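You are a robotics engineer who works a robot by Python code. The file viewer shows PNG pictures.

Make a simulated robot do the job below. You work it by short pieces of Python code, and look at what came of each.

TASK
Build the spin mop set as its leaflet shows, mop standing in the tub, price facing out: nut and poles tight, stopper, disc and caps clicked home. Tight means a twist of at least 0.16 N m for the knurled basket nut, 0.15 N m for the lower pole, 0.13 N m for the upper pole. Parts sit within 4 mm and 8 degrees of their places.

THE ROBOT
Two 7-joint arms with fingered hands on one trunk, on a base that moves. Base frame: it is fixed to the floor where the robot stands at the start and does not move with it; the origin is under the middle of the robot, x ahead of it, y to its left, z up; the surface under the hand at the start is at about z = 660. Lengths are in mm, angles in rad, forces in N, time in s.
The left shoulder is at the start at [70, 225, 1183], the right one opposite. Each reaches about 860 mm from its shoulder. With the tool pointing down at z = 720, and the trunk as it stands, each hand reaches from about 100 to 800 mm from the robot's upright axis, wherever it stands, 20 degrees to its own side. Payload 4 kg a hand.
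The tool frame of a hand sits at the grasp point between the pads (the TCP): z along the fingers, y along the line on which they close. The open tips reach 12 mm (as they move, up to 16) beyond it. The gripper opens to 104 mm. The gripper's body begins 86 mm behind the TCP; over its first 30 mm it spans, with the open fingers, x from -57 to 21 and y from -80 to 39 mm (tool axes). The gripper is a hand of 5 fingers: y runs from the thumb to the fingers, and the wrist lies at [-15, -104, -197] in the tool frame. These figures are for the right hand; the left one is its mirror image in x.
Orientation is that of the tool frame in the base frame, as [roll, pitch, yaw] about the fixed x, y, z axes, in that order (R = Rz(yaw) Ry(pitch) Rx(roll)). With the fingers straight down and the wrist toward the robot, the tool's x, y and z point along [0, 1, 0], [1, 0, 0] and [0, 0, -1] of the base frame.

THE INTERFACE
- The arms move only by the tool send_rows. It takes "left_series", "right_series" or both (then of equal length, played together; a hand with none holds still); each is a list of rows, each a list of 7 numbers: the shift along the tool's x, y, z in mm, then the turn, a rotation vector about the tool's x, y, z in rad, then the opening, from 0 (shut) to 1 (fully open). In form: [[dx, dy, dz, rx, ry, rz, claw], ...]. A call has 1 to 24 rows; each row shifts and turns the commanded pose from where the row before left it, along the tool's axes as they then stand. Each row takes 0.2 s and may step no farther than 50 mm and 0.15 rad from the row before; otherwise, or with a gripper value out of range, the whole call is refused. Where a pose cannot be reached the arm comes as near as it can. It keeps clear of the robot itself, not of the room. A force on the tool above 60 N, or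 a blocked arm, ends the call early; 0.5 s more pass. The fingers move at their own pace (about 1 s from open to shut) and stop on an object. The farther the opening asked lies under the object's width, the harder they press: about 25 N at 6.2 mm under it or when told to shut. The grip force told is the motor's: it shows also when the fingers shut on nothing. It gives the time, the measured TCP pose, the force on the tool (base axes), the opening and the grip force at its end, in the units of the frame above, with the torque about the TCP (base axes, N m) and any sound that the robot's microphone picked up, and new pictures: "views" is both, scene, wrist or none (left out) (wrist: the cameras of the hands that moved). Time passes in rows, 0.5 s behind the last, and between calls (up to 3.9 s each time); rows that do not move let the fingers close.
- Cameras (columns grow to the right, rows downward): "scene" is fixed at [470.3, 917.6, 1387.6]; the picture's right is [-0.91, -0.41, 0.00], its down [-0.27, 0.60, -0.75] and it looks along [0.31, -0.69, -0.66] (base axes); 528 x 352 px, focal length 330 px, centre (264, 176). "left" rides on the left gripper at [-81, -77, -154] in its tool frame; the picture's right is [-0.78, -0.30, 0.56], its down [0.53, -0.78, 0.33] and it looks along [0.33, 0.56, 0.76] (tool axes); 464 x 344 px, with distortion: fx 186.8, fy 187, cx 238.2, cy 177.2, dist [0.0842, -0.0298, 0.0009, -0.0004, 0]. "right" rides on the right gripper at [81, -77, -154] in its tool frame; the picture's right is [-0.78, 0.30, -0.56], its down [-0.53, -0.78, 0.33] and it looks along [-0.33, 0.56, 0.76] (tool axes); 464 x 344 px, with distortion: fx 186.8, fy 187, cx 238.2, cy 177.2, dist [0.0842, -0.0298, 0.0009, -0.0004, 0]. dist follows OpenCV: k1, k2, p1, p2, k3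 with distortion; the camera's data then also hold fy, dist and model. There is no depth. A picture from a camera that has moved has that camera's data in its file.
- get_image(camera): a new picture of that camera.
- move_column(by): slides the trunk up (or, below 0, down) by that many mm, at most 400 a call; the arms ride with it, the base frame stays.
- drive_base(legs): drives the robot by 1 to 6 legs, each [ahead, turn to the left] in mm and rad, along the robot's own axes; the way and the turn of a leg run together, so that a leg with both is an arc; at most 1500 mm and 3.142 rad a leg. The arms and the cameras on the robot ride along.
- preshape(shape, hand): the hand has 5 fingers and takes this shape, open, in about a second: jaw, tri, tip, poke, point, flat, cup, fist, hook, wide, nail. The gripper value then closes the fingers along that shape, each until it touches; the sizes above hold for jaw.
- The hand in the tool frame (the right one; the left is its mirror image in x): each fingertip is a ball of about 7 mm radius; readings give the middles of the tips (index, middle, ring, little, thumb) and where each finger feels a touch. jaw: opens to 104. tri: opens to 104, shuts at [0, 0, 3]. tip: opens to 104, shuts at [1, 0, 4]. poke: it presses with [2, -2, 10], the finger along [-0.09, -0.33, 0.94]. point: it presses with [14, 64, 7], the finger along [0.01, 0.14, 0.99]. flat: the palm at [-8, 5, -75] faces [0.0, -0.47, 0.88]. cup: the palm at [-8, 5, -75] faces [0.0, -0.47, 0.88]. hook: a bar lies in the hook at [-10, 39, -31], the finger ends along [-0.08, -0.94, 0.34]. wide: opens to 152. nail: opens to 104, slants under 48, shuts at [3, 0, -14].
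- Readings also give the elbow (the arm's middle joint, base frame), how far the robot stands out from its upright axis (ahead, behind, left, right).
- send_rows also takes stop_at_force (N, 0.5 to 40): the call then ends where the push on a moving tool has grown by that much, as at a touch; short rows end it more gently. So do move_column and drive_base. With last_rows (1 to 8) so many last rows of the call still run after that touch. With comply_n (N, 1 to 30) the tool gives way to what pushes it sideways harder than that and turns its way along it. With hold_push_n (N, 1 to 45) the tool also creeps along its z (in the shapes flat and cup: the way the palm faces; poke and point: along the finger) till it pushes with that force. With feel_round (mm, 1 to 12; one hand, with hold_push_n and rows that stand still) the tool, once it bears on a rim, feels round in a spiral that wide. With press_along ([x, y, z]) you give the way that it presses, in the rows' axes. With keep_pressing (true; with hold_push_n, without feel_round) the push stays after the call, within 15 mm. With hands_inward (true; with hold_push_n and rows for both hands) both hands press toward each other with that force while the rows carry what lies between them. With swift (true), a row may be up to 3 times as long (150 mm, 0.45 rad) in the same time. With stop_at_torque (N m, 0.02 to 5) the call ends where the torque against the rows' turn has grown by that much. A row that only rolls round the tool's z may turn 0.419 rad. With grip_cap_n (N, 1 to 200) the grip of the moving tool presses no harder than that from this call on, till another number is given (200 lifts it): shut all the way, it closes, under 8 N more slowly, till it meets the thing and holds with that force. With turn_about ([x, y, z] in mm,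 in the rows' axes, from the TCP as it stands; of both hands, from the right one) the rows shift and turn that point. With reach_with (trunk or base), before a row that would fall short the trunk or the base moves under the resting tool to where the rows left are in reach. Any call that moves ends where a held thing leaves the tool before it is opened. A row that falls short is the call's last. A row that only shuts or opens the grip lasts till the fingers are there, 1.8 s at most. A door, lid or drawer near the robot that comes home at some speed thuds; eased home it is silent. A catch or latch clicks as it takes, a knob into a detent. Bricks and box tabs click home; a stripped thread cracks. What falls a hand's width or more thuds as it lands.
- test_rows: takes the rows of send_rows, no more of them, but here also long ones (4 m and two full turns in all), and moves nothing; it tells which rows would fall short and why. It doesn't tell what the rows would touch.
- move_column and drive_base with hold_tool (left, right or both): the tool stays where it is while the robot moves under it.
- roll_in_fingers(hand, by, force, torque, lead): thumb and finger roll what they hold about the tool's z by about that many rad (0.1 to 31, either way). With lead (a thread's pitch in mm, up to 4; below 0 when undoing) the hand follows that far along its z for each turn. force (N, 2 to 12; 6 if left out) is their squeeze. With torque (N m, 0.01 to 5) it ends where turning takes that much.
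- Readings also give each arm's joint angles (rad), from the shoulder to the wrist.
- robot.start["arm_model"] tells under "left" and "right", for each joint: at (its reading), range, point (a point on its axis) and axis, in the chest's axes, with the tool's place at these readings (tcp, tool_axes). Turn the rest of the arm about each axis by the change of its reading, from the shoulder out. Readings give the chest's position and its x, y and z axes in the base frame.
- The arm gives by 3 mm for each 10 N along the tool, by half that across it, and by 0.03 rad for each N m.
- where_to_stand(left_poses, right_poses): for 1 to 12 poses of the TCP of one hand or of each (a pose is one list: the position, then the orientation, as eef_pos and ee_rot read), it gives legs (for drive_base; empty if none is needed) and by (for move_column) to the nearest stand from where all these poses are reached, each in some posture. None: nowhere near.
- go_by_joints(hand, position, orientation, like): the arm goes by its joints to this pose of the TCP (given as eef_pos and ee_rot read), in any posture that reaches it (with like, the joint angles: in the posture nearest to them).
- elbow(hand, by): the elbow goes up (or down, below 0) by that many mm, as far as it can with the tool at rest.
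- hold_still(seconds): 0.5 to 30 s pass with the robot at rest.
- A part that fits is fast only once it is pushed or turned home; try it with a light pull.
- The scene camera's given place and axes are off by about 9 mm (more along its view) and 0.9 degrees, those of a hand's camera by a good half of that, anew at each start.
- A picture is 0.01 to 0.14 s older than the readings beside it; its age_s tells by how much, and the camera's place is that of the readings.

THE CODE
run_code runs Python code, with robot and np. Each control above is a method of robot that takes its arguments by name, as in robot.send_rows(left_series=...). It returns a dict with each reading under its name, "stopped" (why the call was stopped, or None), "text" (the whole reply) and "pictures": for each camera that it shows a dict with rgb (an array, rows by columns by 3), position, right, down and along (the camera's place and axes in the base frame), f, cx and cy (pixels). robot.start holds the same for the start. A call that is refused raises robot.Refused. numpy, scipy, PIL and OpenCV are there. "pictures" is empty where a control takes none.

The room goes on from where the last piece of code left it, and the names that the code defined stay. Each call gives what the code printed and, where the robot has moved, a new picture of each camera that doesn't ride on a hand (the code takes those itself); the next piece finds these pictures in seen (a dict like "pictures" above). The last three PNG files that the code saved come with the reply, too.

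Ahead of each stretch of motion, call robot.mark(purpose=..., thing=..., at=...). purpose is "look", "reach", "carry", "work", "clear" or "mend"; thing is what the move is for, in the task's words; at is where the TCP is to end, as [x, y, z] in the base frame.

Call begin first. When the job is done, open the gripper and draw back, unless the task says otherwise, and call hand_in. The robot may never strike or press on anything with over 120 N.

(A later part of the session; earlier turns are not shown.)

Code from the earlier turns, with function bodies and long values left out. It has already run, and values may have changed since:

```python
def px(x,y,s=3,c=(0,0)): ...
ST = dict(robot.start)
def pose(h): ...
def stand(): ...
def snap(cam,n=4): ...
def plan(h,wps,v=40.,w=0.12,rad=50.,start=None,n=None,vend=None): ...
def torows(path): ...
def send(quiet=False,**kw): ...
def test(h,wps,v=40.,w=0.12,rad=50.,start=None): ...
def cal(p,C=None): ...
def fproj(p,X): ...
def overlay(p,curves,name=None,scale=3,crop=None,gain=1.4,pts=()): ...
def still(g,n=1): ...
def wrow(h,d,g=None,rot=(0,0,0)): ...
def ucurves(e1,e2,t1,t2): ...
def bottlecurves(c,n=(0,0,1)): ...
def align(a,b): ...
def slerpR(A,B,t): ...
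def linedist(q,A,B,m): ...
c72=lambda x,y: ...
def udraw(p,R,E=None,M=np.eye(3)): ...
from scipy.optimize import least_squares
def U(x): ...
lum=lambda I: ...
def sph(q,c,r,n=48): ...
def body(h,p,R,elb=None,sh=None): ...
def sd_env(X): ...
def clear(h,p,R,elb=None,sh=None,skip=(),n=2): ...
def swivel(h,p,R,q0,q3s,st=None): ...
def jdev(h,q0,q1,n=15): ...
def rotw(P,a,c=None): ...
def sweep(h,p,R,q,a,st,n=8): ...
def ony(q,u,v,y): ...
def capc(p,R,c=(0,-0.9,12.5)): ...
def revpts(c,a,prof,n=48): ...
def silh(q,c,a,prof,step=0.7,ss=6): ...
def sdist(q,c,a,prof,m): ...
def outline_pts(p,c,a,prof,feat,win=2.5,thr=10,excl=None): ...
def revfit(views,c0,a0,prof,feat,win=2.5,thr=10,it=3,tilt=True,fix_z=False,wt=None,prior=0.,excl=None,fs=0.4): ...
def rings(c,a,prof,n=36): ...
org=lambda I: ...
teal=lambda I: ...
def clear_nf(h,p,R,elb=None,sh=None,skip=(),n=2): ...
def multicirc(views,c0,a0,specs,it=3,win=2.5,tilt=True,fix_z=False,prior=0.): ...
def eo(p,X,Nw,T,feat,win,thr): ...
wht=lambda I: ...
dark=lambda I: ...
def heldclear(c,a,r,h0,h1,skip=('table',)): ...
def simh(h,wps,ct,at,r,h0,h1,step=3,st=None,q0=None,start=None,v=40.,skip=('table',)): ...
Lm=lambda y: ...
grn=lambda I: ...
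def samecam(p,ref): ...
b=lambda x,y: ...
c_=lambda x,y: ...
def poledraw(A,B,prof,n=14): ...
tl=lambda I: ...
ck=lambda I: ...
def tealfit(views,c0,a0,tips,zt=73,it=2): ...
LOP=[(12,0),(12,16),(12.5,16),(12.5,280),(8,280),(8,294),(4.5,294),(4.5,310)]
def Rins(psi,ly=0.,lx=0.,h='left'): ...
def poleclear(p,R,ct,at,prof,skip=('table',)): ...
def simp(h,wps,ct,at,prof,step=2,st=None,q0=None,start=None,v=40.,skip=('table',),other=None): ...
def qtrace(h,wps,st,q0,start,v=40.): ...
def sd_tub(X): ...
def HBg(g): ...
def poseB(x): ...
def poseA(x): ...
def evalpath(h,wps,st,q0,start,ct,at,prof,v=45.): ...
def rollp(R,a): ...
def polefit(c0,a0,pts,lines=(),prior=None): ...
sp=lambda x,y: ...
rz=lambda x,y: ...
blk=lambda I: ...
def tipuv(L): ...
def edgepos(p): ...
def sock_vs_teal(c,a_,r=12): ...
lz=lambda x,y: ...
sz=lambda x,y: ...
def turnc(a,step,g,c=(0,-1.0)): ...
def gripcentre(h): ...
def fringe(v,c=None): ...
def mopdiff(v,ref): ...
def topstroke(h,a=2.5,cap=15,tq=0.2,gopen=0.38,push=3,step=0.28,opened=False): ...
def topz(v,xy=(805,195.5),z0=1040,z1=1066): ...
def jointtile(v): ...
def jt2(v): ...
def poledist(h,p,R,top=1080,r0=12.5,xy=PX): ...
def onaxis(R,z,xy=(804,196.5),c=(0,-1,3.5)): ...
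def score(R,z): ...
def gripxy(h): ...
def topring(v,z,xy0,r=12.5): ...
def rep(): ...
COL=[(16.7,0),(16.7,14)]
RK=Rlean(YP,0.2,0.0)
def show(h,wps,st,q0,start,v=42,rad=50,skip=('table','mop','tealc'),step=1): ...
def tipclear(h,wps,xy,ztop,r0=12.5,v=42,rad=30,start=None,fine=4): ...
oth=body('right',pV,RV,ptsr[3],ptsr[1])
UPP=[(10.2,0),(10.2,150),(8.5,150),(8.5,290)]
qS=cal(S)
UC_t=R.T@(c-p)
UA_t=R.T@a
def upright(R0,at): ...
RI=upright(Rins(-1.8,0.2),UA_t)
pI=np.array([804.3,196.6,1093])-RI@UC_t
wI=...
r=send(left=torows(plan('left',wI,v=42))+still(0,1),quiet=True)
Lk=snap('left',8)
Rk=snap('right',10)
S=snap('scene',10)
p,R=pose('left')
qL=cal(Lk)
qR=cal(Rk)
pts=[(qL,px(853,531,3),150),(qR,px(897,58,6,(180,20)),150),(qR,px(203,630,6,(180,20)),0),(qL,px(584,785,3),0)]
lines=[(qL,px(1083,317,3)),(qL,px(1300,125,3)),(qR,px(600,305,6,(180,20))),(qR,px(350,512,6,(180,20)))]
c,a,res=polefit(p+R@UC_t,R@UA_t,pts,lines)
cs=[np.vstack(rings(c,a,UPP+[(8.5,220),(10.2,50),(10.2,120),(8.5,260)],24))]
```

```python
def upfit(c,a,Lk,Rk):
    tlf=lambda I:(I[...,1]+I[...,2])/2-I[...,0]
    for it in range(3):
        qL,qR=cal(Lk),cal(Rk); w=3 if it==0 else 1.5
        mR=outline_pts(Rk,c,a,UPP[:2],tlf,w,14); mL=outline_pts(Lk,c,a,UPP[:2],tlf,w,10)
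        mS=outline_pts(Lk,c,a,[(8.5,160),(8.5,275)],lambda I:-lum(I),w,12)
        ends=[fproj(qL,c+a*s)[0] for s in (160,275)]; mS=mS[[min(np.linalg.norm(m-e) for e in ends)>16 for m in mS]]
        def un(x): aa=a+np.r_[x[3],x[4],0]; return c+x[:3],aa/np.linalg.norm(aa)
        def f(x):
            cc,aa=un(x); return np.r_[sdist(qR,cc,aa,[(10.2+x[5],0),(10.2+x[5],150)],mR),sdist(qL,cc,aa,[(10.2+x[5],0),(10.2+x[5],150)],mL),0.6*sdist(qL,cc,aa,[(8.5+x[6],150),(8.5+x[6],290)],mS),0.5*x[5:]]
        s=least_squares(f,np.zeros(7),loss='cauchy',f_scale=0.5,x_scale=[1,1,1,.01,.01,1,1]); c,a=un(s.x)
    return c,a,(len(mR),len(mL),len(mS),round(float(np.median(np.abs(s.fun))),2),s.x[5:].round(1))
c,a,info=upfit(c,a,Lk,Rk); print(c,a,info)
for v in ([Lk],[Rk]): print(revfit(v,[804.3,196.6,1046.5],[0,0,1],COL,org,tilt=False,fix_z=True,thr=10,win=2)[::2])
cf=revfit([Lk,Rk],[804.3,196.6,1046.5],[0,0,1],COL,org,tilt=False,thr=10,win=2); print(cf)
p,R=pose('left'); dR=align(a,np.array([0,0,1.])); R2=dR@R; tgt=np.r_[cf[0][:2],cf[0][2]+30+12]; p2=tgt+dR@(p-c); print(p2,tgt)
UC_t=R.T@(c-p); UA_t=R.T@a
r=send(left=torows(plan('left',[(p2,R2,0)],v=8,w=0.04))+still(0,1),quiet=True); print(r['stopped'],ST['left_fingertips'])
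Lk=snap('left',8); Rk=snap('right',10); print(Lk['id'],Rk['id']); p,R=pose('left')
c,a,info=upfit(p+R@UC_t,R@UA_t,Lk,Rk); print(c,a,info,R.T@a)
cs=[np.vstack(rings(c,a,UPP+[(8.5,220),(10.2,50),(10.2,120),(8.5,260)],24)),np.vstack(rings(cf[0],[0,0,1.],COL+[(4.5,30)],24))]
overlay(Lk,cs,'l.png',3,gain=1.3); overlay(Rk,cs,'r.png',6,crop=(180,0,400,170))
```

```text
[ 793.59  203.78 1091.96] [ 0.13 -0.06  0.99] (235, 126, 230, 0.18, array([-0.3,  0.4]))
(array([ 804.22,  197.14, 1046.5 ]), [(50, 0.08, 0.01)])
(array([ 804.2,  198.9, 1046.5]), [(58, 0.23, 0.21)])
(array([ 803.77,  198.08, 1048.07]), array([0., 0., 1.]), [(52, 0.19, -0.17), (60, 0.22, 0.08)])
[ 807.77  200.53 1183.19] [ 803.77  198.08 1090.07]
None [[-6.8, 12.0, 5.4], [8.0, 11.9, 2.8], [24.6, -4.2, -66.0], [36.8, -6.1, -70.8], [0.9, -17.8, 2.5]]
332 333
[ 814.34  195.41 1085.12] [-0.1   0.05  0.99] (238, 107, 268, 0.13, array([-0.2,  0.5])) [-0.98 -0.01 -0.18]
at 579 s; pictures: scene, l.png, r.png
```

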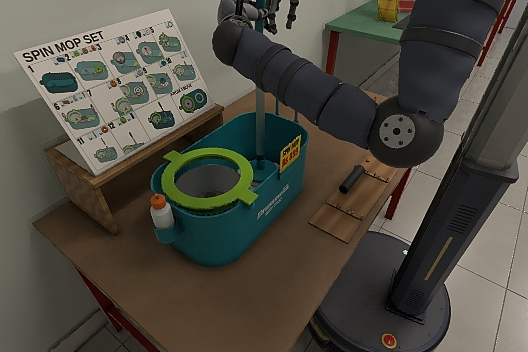

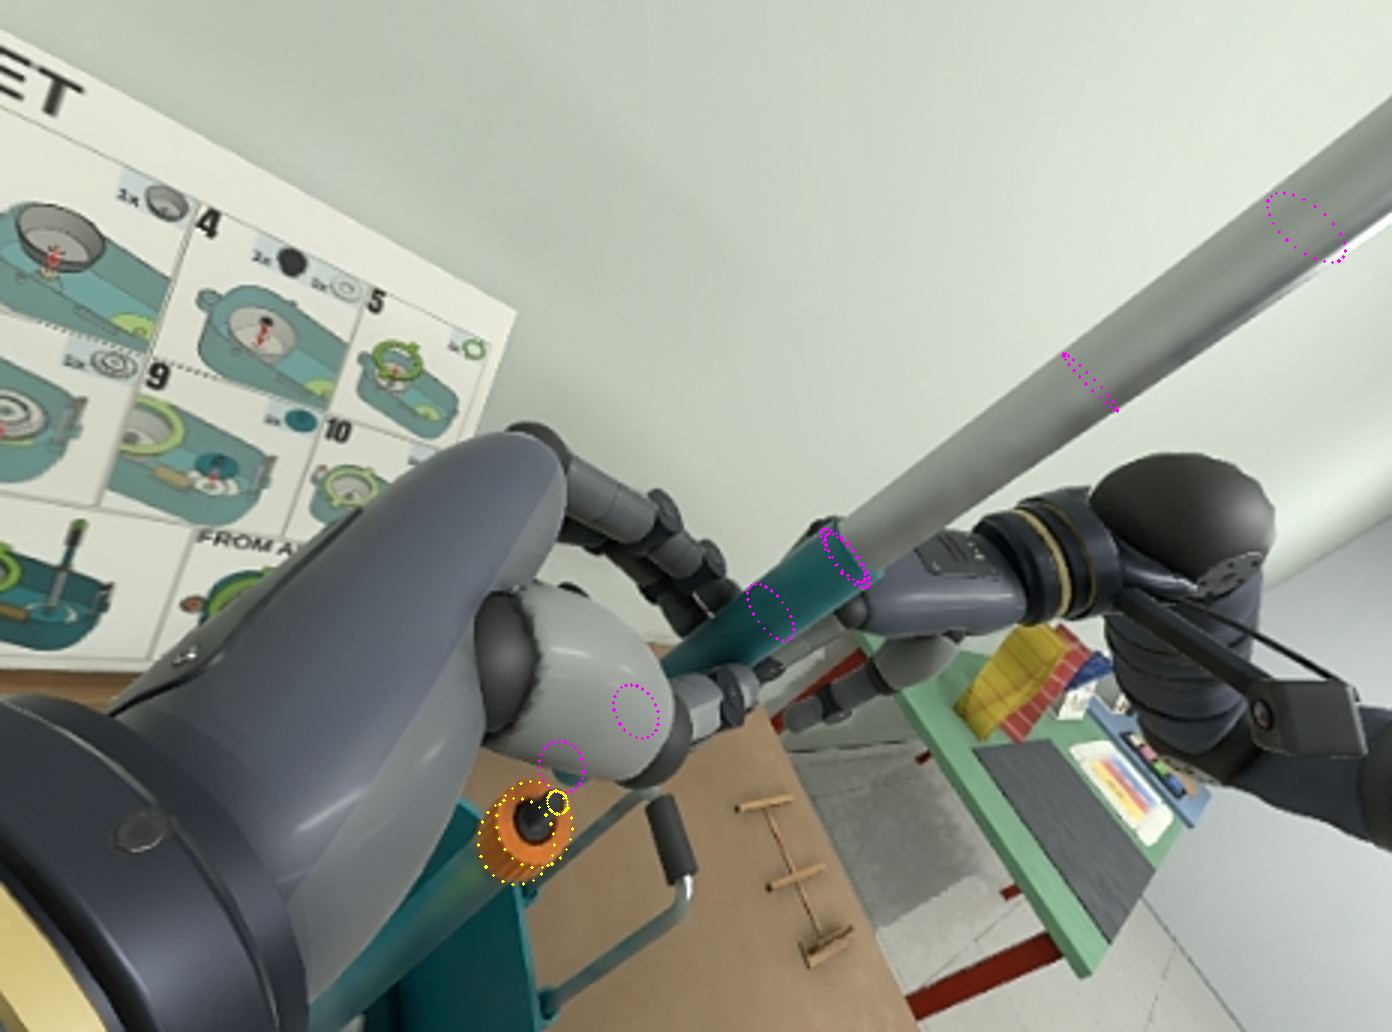

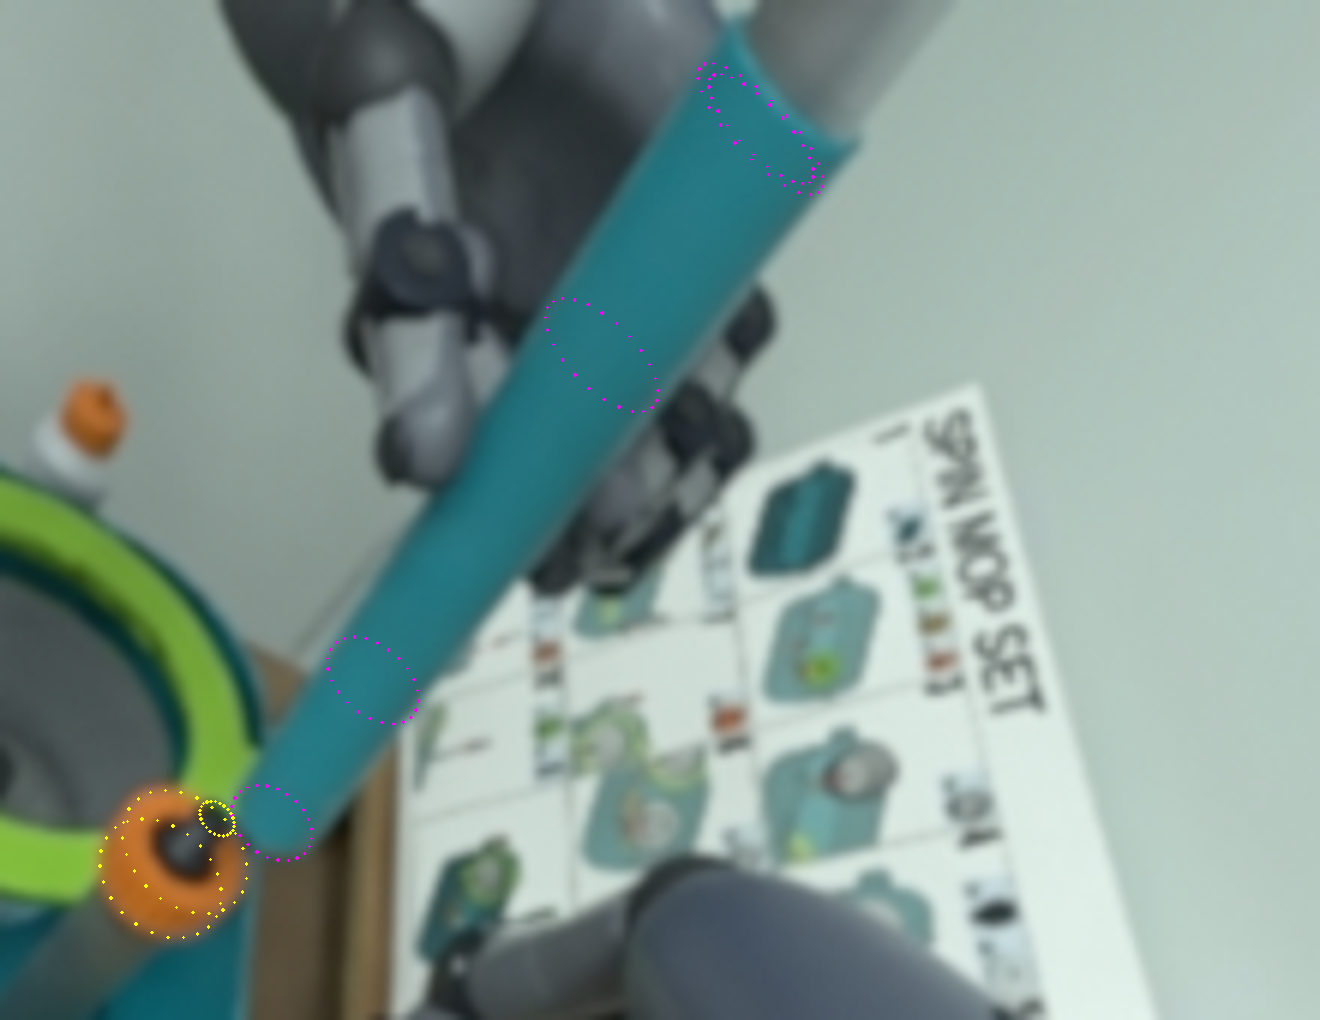

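```python
def upfit(c,a,Lk,Rk,sg=92.3):
    tlf=lambda I:(I[...,1]+I[...,2])/2-I[...,0]; p=Lk['tcp']
    for it in range(4):
        c=c+a*((p-c)@a-sg)
        qL,qR=cal(Lk),cal(Rk); w=3.5 if it<2 else 1.5
        mR=outline_pts(Rk,c,a,UPP[:2],tlf,w,14); mL=outline_pts(Lk,c,a,UPP[:2],tlf,w,10)
        mS=outline_pts(Lk,c,a,[(9,160),(9,275)],lambda I:-lum(I),w,12)
        ends=[fproj(qL,c+a*s)[0] for s in (160,275)]; mS=mS[[min(np.linalg.norm(m-e) for e in ends)>16 for m in mS]]
        def un(x): aa=a+np.r_[x[3],x[4],0]; return c+x[:3],aa/np.linalg.norm(aa)
        def f(x):
            cc,aa=un(x); return np.r_[sdist(qR,cc,aa,[(10+x[5],0),(10+x[5],150)],mR),sdist(qL,cc,aa,[(10+x[5],0),(10+x[5],150)],mL),0.6*sdist(qL,cc,aa,[(9+x[6],150),(9+x[6],290)],mS),0.5*x[5:],[0.4*((p-cc)@aa-sg)]*8]
        s=least_squares(f,np.zeros(7),loss='cauchy',f_scale=0.5,x_scale=[1,1,1,.01,.01,1,1]); c,a=un(s.x)
    return c,a,(len(mR),len(mL),len(mS),round(float(np.median(np.abs(s.fun))),2),s.x[5:].round(1),round(float((p-c)@a),1))
c,a,info=upfit(c,a,Lk,Rk); print(c,a,info)
p,R=pose('left'); UC_t=R.T@(c-p); UA_t=R.T@a
want=np.array([0,0,1.])-0.015*R[:,1]*[1,1,0]; want/=np.linalg.norm(want)
dR=align(a,want); R2=dR@R; tgt=np.r_[cf[0][:2],cf[0][2]+30+6]; p2=tgt+dR@(p-c); print(p2-p)
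r=send(left=torows(plan('left',[(p2,R2,0)],v=3,w=0.016))+still(0,1),grip_cap_n=15,quiet=True); print(r['stopped'],ST['left_fingertips'],ST['left_grasp_force'])
Lk=snap('left',8); Rk=snap('right',10); print(Lk['id'],Rk['id']); p,R=pose('left')
c,a,info=upfit(p+R@UC_t,R@UA_t,Lk,Rk); print(c,a,info,R.T@a)
cf=revfit([Lk,Rk],cf[0],[0,0,1],COL,org,tilt=False,thr=10,win=2); print(cf)
cs=[np.vstack(rings(c,a,UPP+[(9,220),(10,50),(10,120),(9,260)],24)),np.vstack(rings(cf[0],[0,0,1.],COL+[(4.5,30)],24))]
overlay(Lk,cs,'l.png',3,gain=1.3); overlay(Rk,cs,'r.png',6,crop=(180,0,400,170))
```

```text
[ 813.89  195.81 1091.23] [-0.11  0.05  0.99] (233, 106, 285, 0.15, array([0.1, 0.1]), 93.3)
[-1.57 -1.64 -6.82]
None [[-10.1, 11.4, 4.6], [9.1, 13.6, 4.9], [24.6, -4.2, -66.0], [36.8, -6.1, -70.8], [0.9, -17.8, 2.5]] 15.0
334 335
[ 808.01  192.5  1083.89] [-0.07  0.04  1.  ] (230, 105, 256, 0.17, array([0. , 0.3]), 93.9) [-0.98 -0.07 -0.2 ]
(array([ 803.54,  198.2 , 1048.11]), array([0., 0., 1.]), [(65, 0.2, 0.01), (56, 0.25, 0.11)])
at 581 s; pictures: scene, l.png, r.png
```

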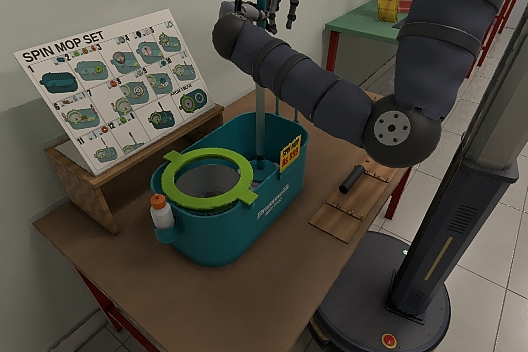

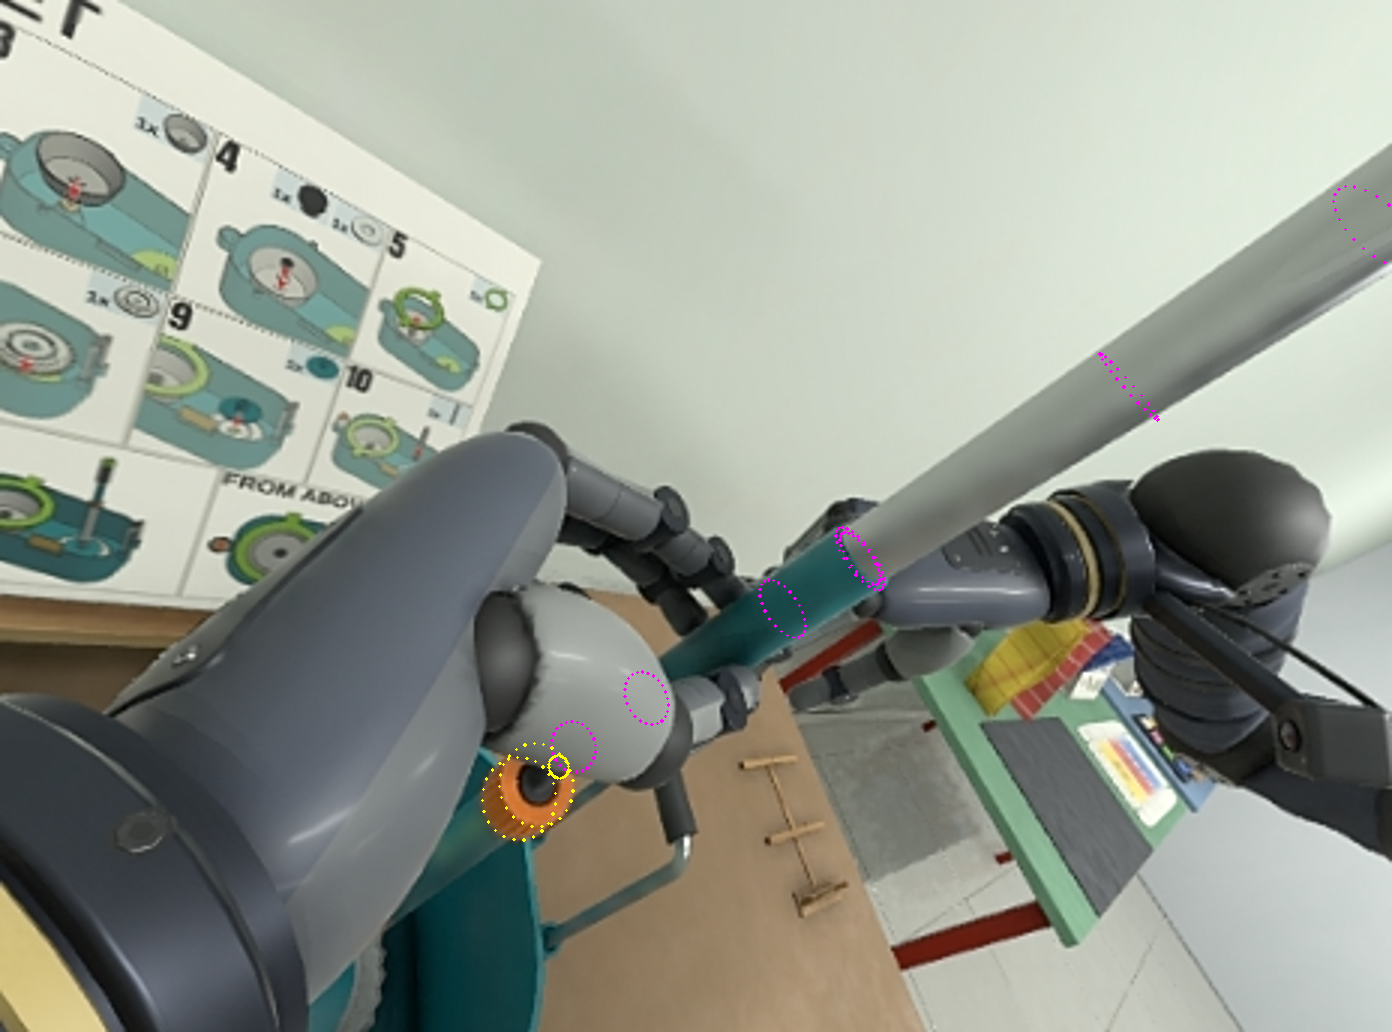

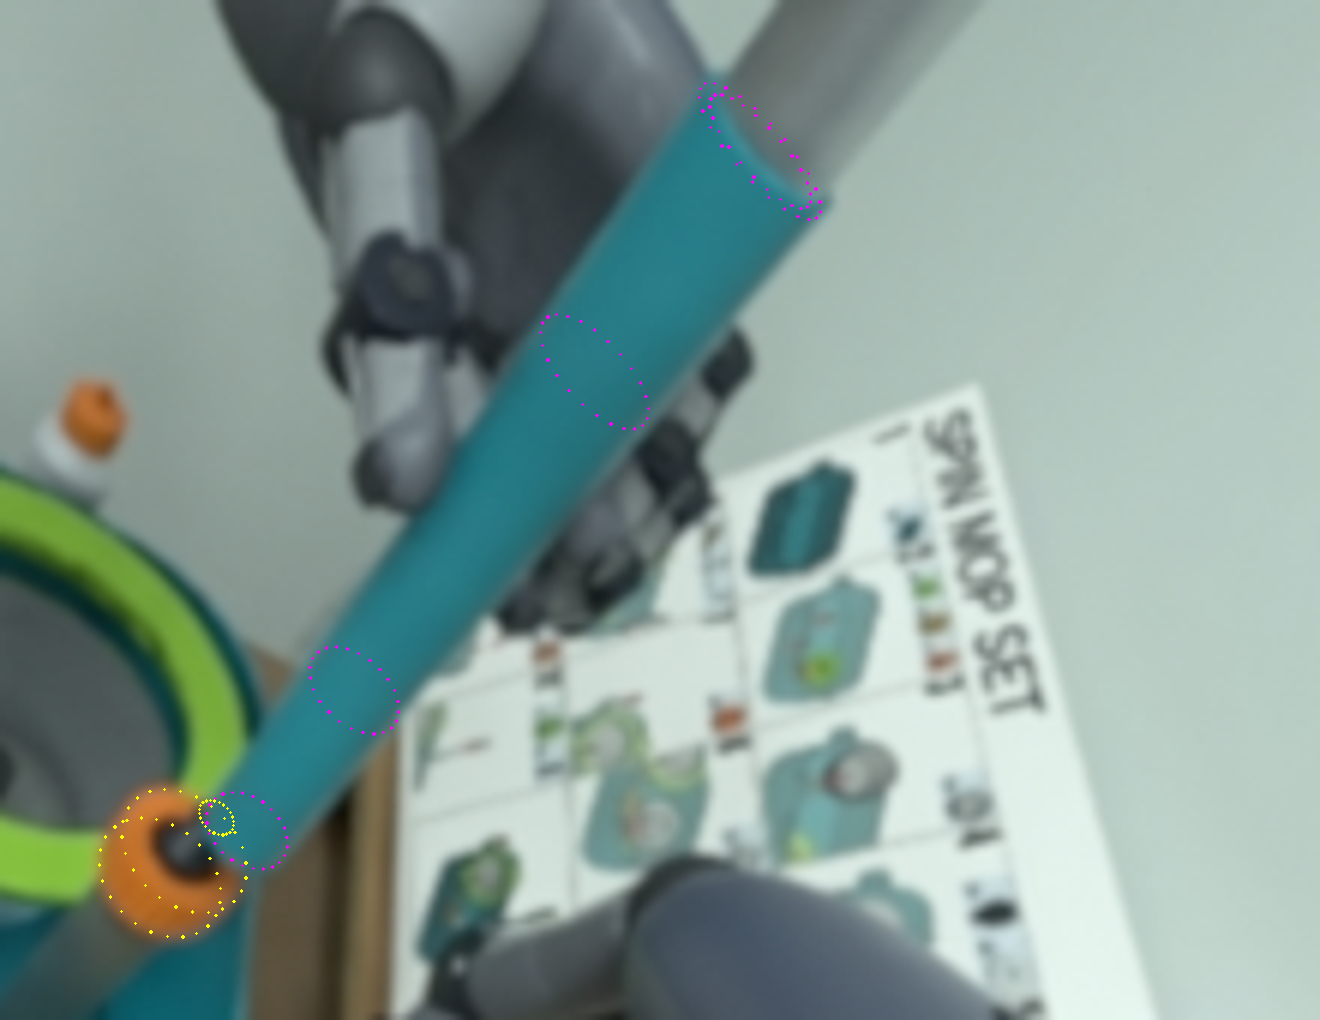

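```python
def upcorr(c,a,dz=5,lean=0.012):
    global UC_t,UA_t
    p,R=pose('left'); UC_t=R.T@(c-p); UA_t=R.T@a
    want=np.array([0,0,1.])-lean*R[:,1]*[1,1,0]; want/=np.linalg.norm(want)
    dR=align(a,want); R2=dR@R; tgt=np.r_[cf[0][:2],cf[0][2]+30+dz]; p2=tgt+dR@(p-c); print('move',p2-p)
    r=send(left=torows(plan('left',[(p2,R2,0)],v=3,w=0.016))+still(0,1),quiet=True); print(r['stopped'],ST['left_fingertips'],ST['left_grasp_force'],ST['left_contact_force'])
def uplook():
    global Lk,Rk,c,a,cf
    Lk=snap('left',8); Rk=snap('right',10); print(Lk['id'],Rk['id']); p,R=pose('left')
    c,a,info=upfit(p+R@UC_t,R@UA_t,Lk,Rk,93); print(c,a,info,R.T@a)
    cf=revfit([Lk,Rk],cf[0],[0,0,1],COL,org,tilt=False,thr=10,win=2); print(cf)
    cs=[np.vstack(rings(c,a,UPP+[(9,220),(10,50),(10,120),(9,260)],24)),np.vstack(rings(cf[0],[0,0,1.],COL+[(4.5,30)],24))]
    overlay(Lk,cs,'l.png',3,gain=1.3); overlay(Rk,cs,'r.png',6,crop=(180,0,400,170))
UPP=[(10,0),(10,150),(9,150),(9,290)]
upcorr(c,a); uplook()
```

```text
move [ 0.6   1.94 -0.6 ]
None [[-10.1, 11.4, 4.6], [9.1, 13.6, 4.9], [24.6, -4.2, -66.0], [36.8, -6.1, -70.8], [-0.8, -17.0, 2.8]] 14.9 [-0.5, -0.6, -0.6]
336 337
[ 797.71  198.32 1084.16] [ 0.05 -0.01  1.  ] (213, 109, 277, 0.16, array([-0. ,  0.2]), 93.0) [-0.98 -0.01 -0.2 ]
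(array([ 803.11,  197.86, 1048.13]), array([0., 0., 1.]), [(45, 0.18, -0.05), (57, 0.14, 0.03)])
at 583 s; pictures: scene, l.png, r.png
```

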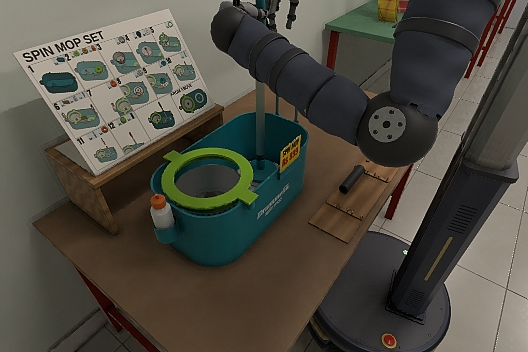

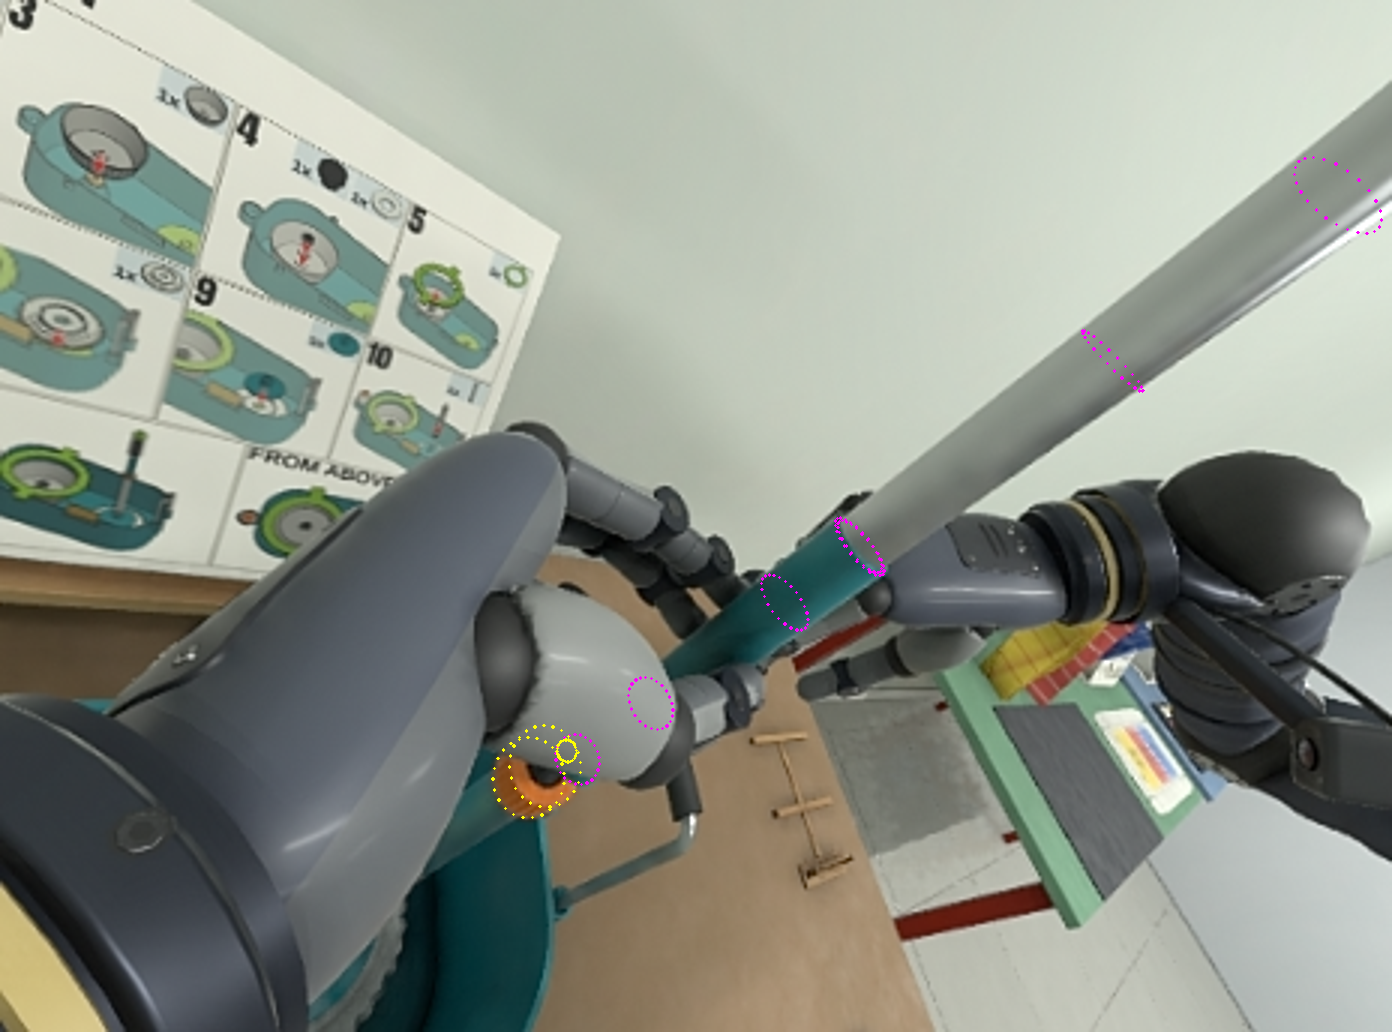

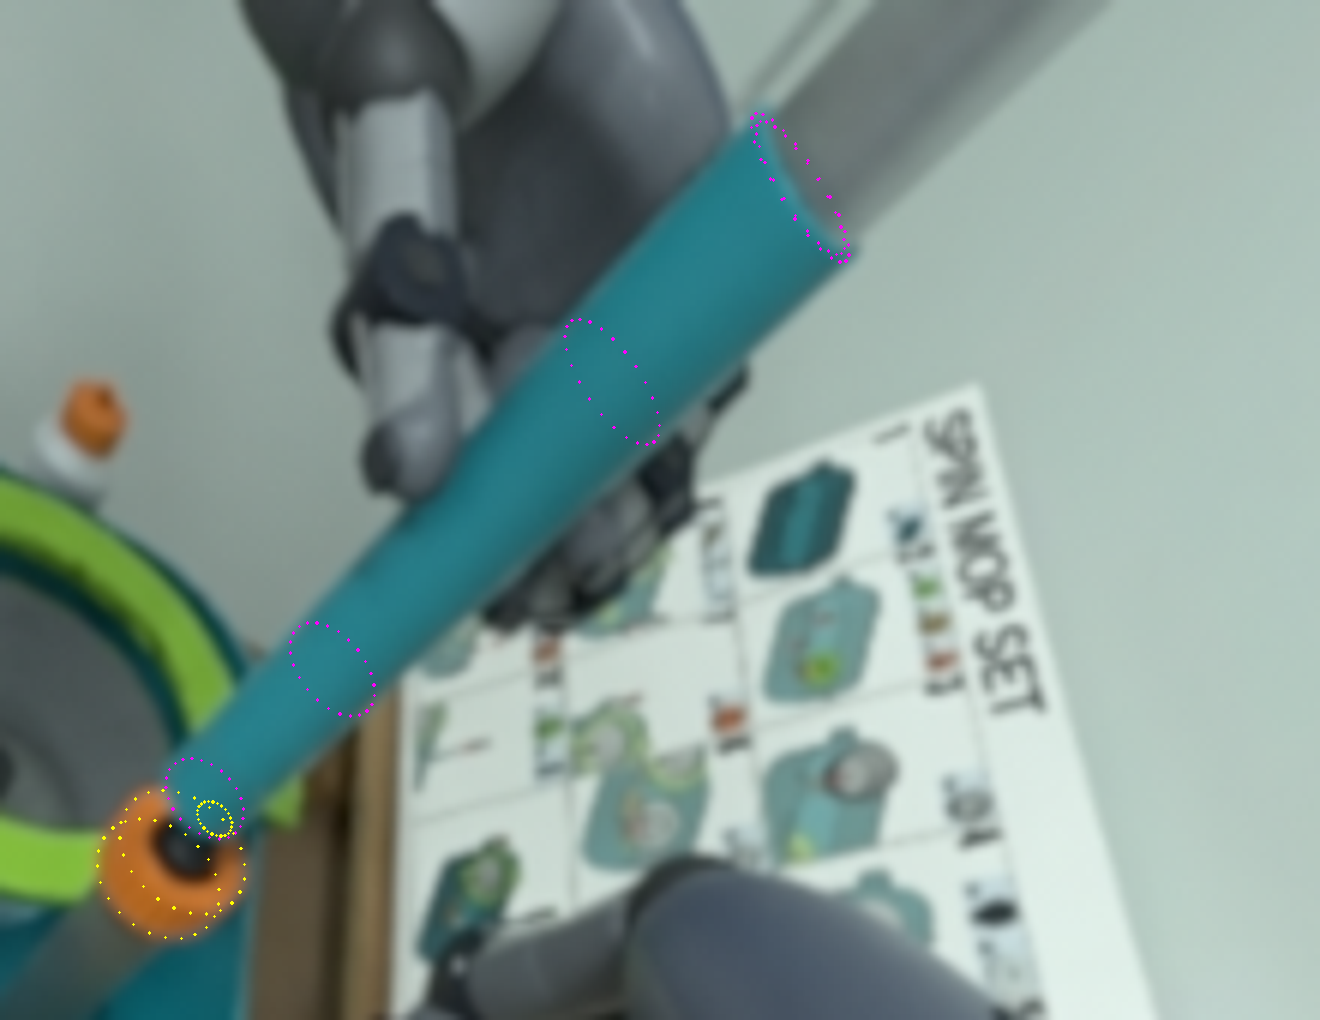

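```python
p,R=pose('left'); UC_t=R.T@(c-p); UA_t=R.T@a
want=np.array([0.025,-0.005,1.]); want/=np.linalg.norm(want)
dR=align(a,want); R2=dR@R; tgt=np.r_[cf[0][:2]+[0.2,0.1],1082.5]; p2=tgt+dR@(p-c); print('move',p2-p)
rows=torows(plan('left',[(p2,R2,0)],v=3,w=0.016,n=2))+[[*map(float,R2.T@[0,0,-2.5]),0,0,0,0]]*8
ST.pop('heard',None)
r=send(left=rows,stop_at_force=2.2,quiet=True); print(r['stopped'],r.get('heard'),pose('left')[0],ST['left_fingertips'],ST['left_contact_force'])
uplook()
```

```text
move [ 3.69  0.31 -1.52]
stopped in row 6 (left hand): the force on the tool changed by as much as was asked; the commanded pose now lies on the row's line, as far along as the tool got None [ 810.7  201.8 1169.4] [[-11.3, 12.7, 4.4], [9.1, 13.6, 4.9], [24.6, -4.2, -66.0], [36.8, -6.1, -70.8], [-0.8, -17.0, 2.8]] [0.4, -0.1, 0.9]
338 339
[ 806.1   196.82 1076.1 ] [0.01 0.03 1.  ] (217, 104, 264, 0.18, array([-0.1,  0.2]), 93.4) [-0.97 -0.04 -0.23]
(array([ 803.94,  198.32, 1048.31]), array([0., 0., 1.]), [(54, 0.24, -0.22), (51, 0.4, 0.29)])
at 584 s; pictures: scene, l.png, r.png
```

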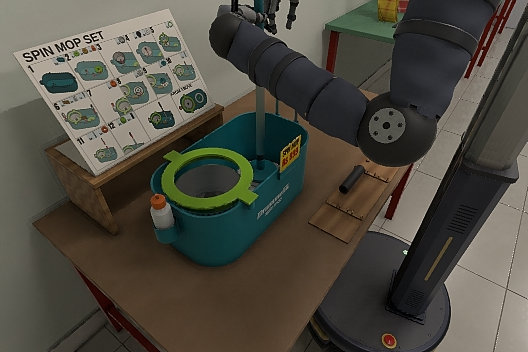

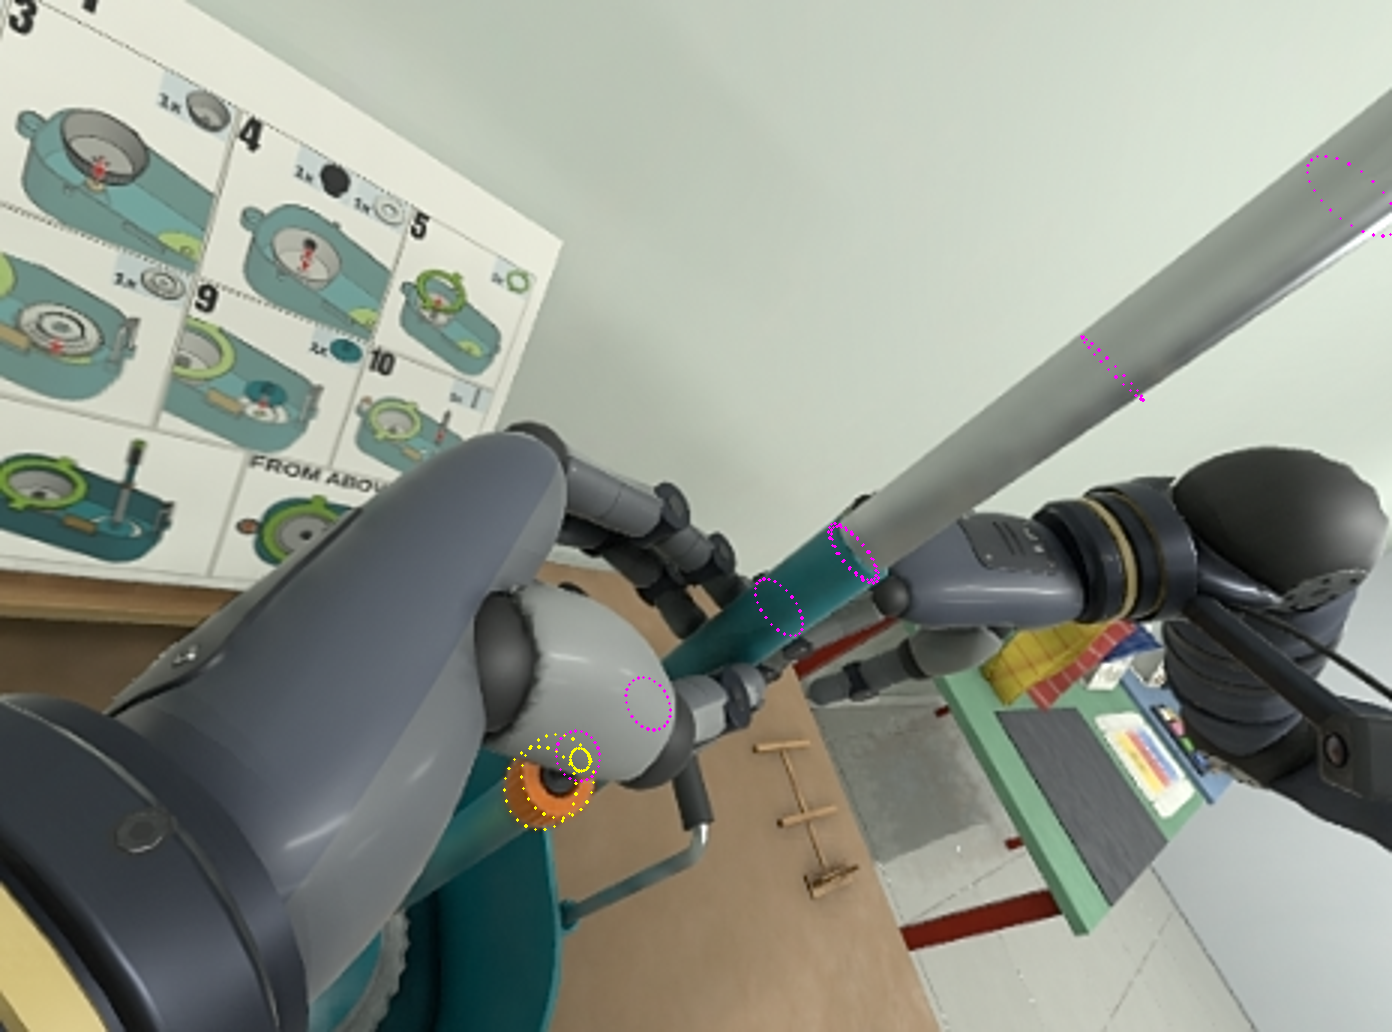

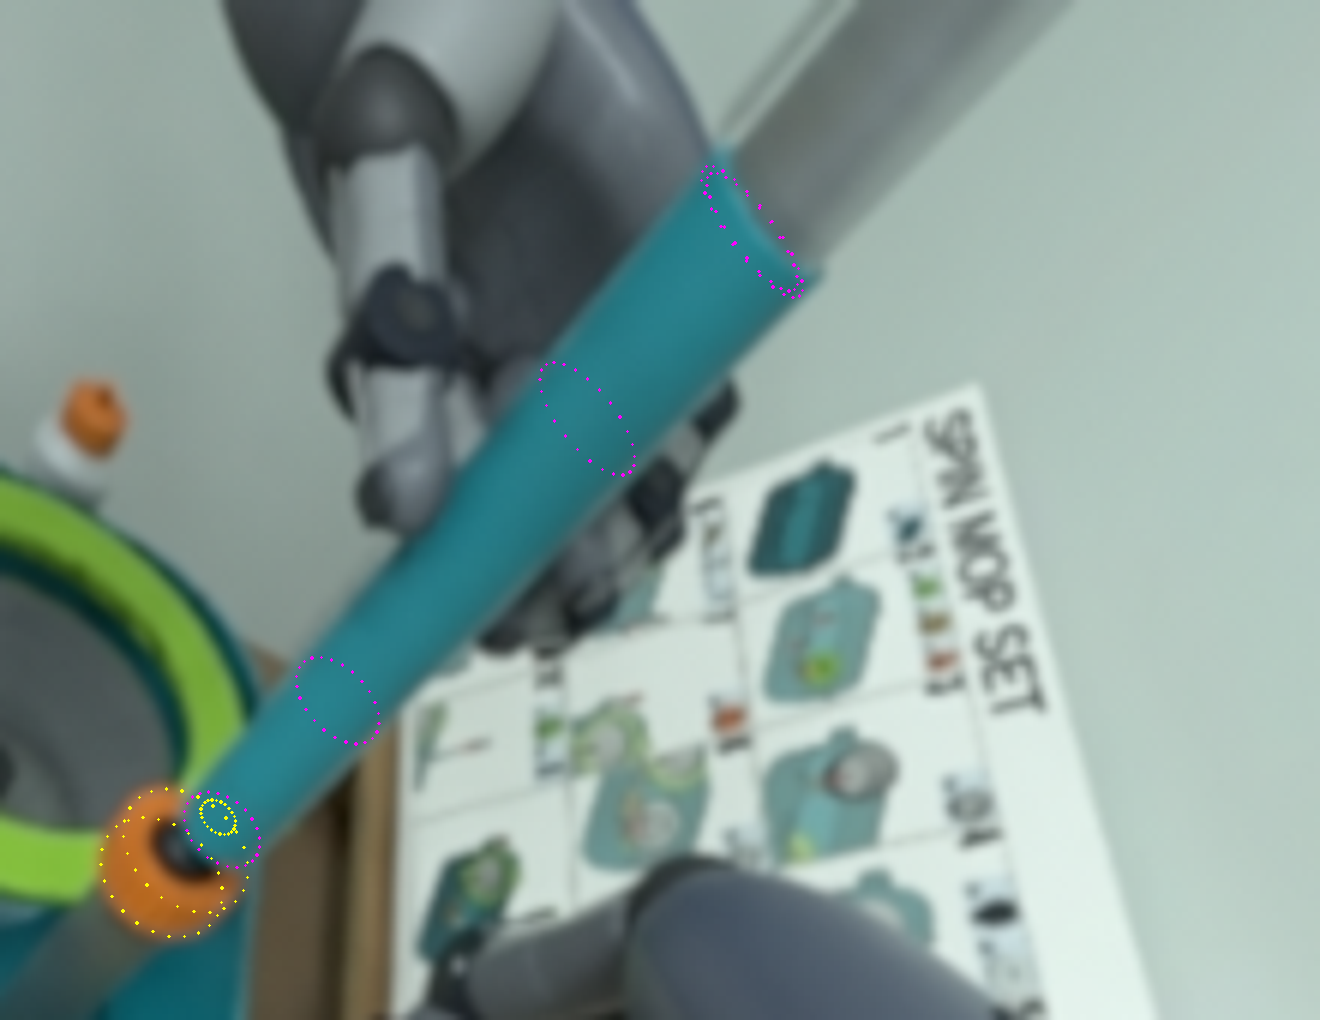

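```python
c,a,info=upfit(c,a,Lk,Rk,90.7); print(c,a,info)
def percam(c):
    tlf=lambda I:(I[...,1]+I[...,2])/2-I[...,0]
    s=revfit([Rk],c,a,[(10,0),(10,25)],tlf,tilt=False,fix_z=True,thr=14,win=2,excl={Rk['id']:lambda m:np.linalg.norm(m-fproj(cal(Rk),c)[0],axis=1)>11})
    k=revfit([Rk],cf[0],[0,0,1],COL,org,tilt=False,fix_z=True,thr=10,win=2); print('right cam: socket',s[0],s[2],'collar',k[0],'d',(k[0]-s[0])[:2])
    return (k[0]-s[0])[:2]
d1=percam(c); d2=(cf[0]-c)[:2]; print(d1,d2)
overlay(Rk,rings(c,a,[(10,0),(4.8,0)])+rings(cf[0],[0,0,1.],[(16.7,14),(8,14),(4.5,30)]),'r.png',20,crop=(190,120,235,165))
```

```text
[ 806.35  197.08 1078.47] [0.01 0.03 1.  ] (205, 106, 246, 0.17, array([0.1, 0.2]), 91.0)
right cam: socket [ 804.42  194.71 1078.47] [(31, 0.15, 0.05)] collar [ 802.99  197.92 1048.31] d [-1.43  3.21]
[-1.43  3.21] [-2.4   1.24]
at 584 s; pictures: r.png
```

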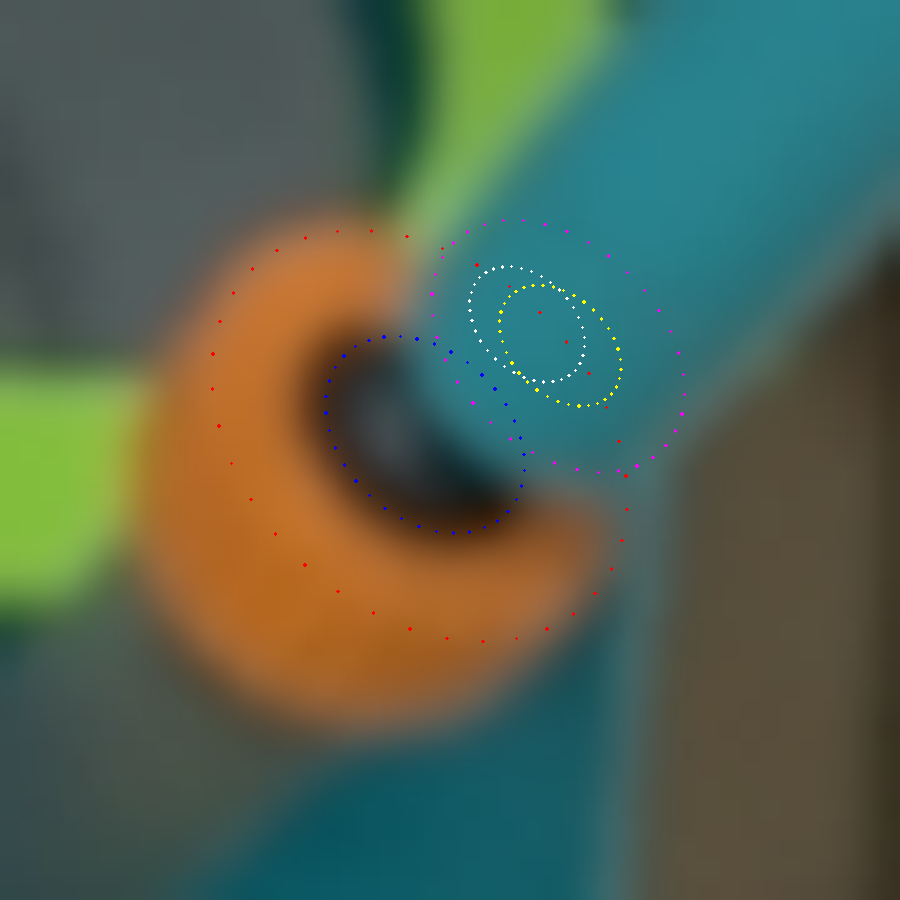

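```python
p,R=pose('left'); UC_t=R.T@(c-p); UA_t=R.T@a
r=send(left=[wrow('left',[0,0,2.8],0),wrow('left',[-2.0,2.0,0],0)],quiet=True); print(r['stopped'],pose('left')[0],ST['left_fingertips'],ST['left_contact_force'])
Lk=snap('left',8); Rk=snap('right',10); print(Lk['id'],Rk['id']); p,R=pose('left')
c,a,info=upfit(p+R@UC_t,R@UA_t,Lk,Rk,92.3); print(c,a,info,R.T@a)
cf=revfit([Lk,Rk],cf[0],[0,0,1],COL,org,tilt=False,thr=10,win=2); print(cf)
d1=percam(c); d2=(cf[0]-c)[:2]; print(d1,d2)
overlay(Rk,rings(c,a,[(10,0),(4.8,0)])+rings(cf[0],[0,0,1.],[(16.7,14),(8,14),(4.5,30)]),'r.png',20,crop=(190,120,235,165))
overlay(Rk,rings(c,a,UPP),'r2.png',6,crop=(180,0,400,170))
```

```text
None [ 808.2  202.9 1173.6] [[-11.3, 12.7, 4.4], [9.1, 13.6, 4.9], [24.6, -4.2, -66.0], [36.8, -6.1, -70.8], [-0.8, -17.0, 2.8]] [-0.7, -0.3, -0.5]
340 341
[ 802.75  196.69 1081.12] [0.   0.03 1.  ] (215, 108, 237, 0.15, array([-0. ,  0.3]), 92.7) [-0.97 -0.04 -0.23]
(array([ 803.42,  198.17, 1047.69]), array([0., 0., 1.]), [(49, 0.18, -0.06), (55, 0.21, 0.05)])
right cam: socket [ 802.    195.4  1081.12] [(28, 0.2, 0.03)] collar [ 803.19  198.2  1047.69] d [1.19 2.8 ]
[1.19 2.8 ] [0.67 1.48]
at 585 s; pictures: scene, r.png, r2.png
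```

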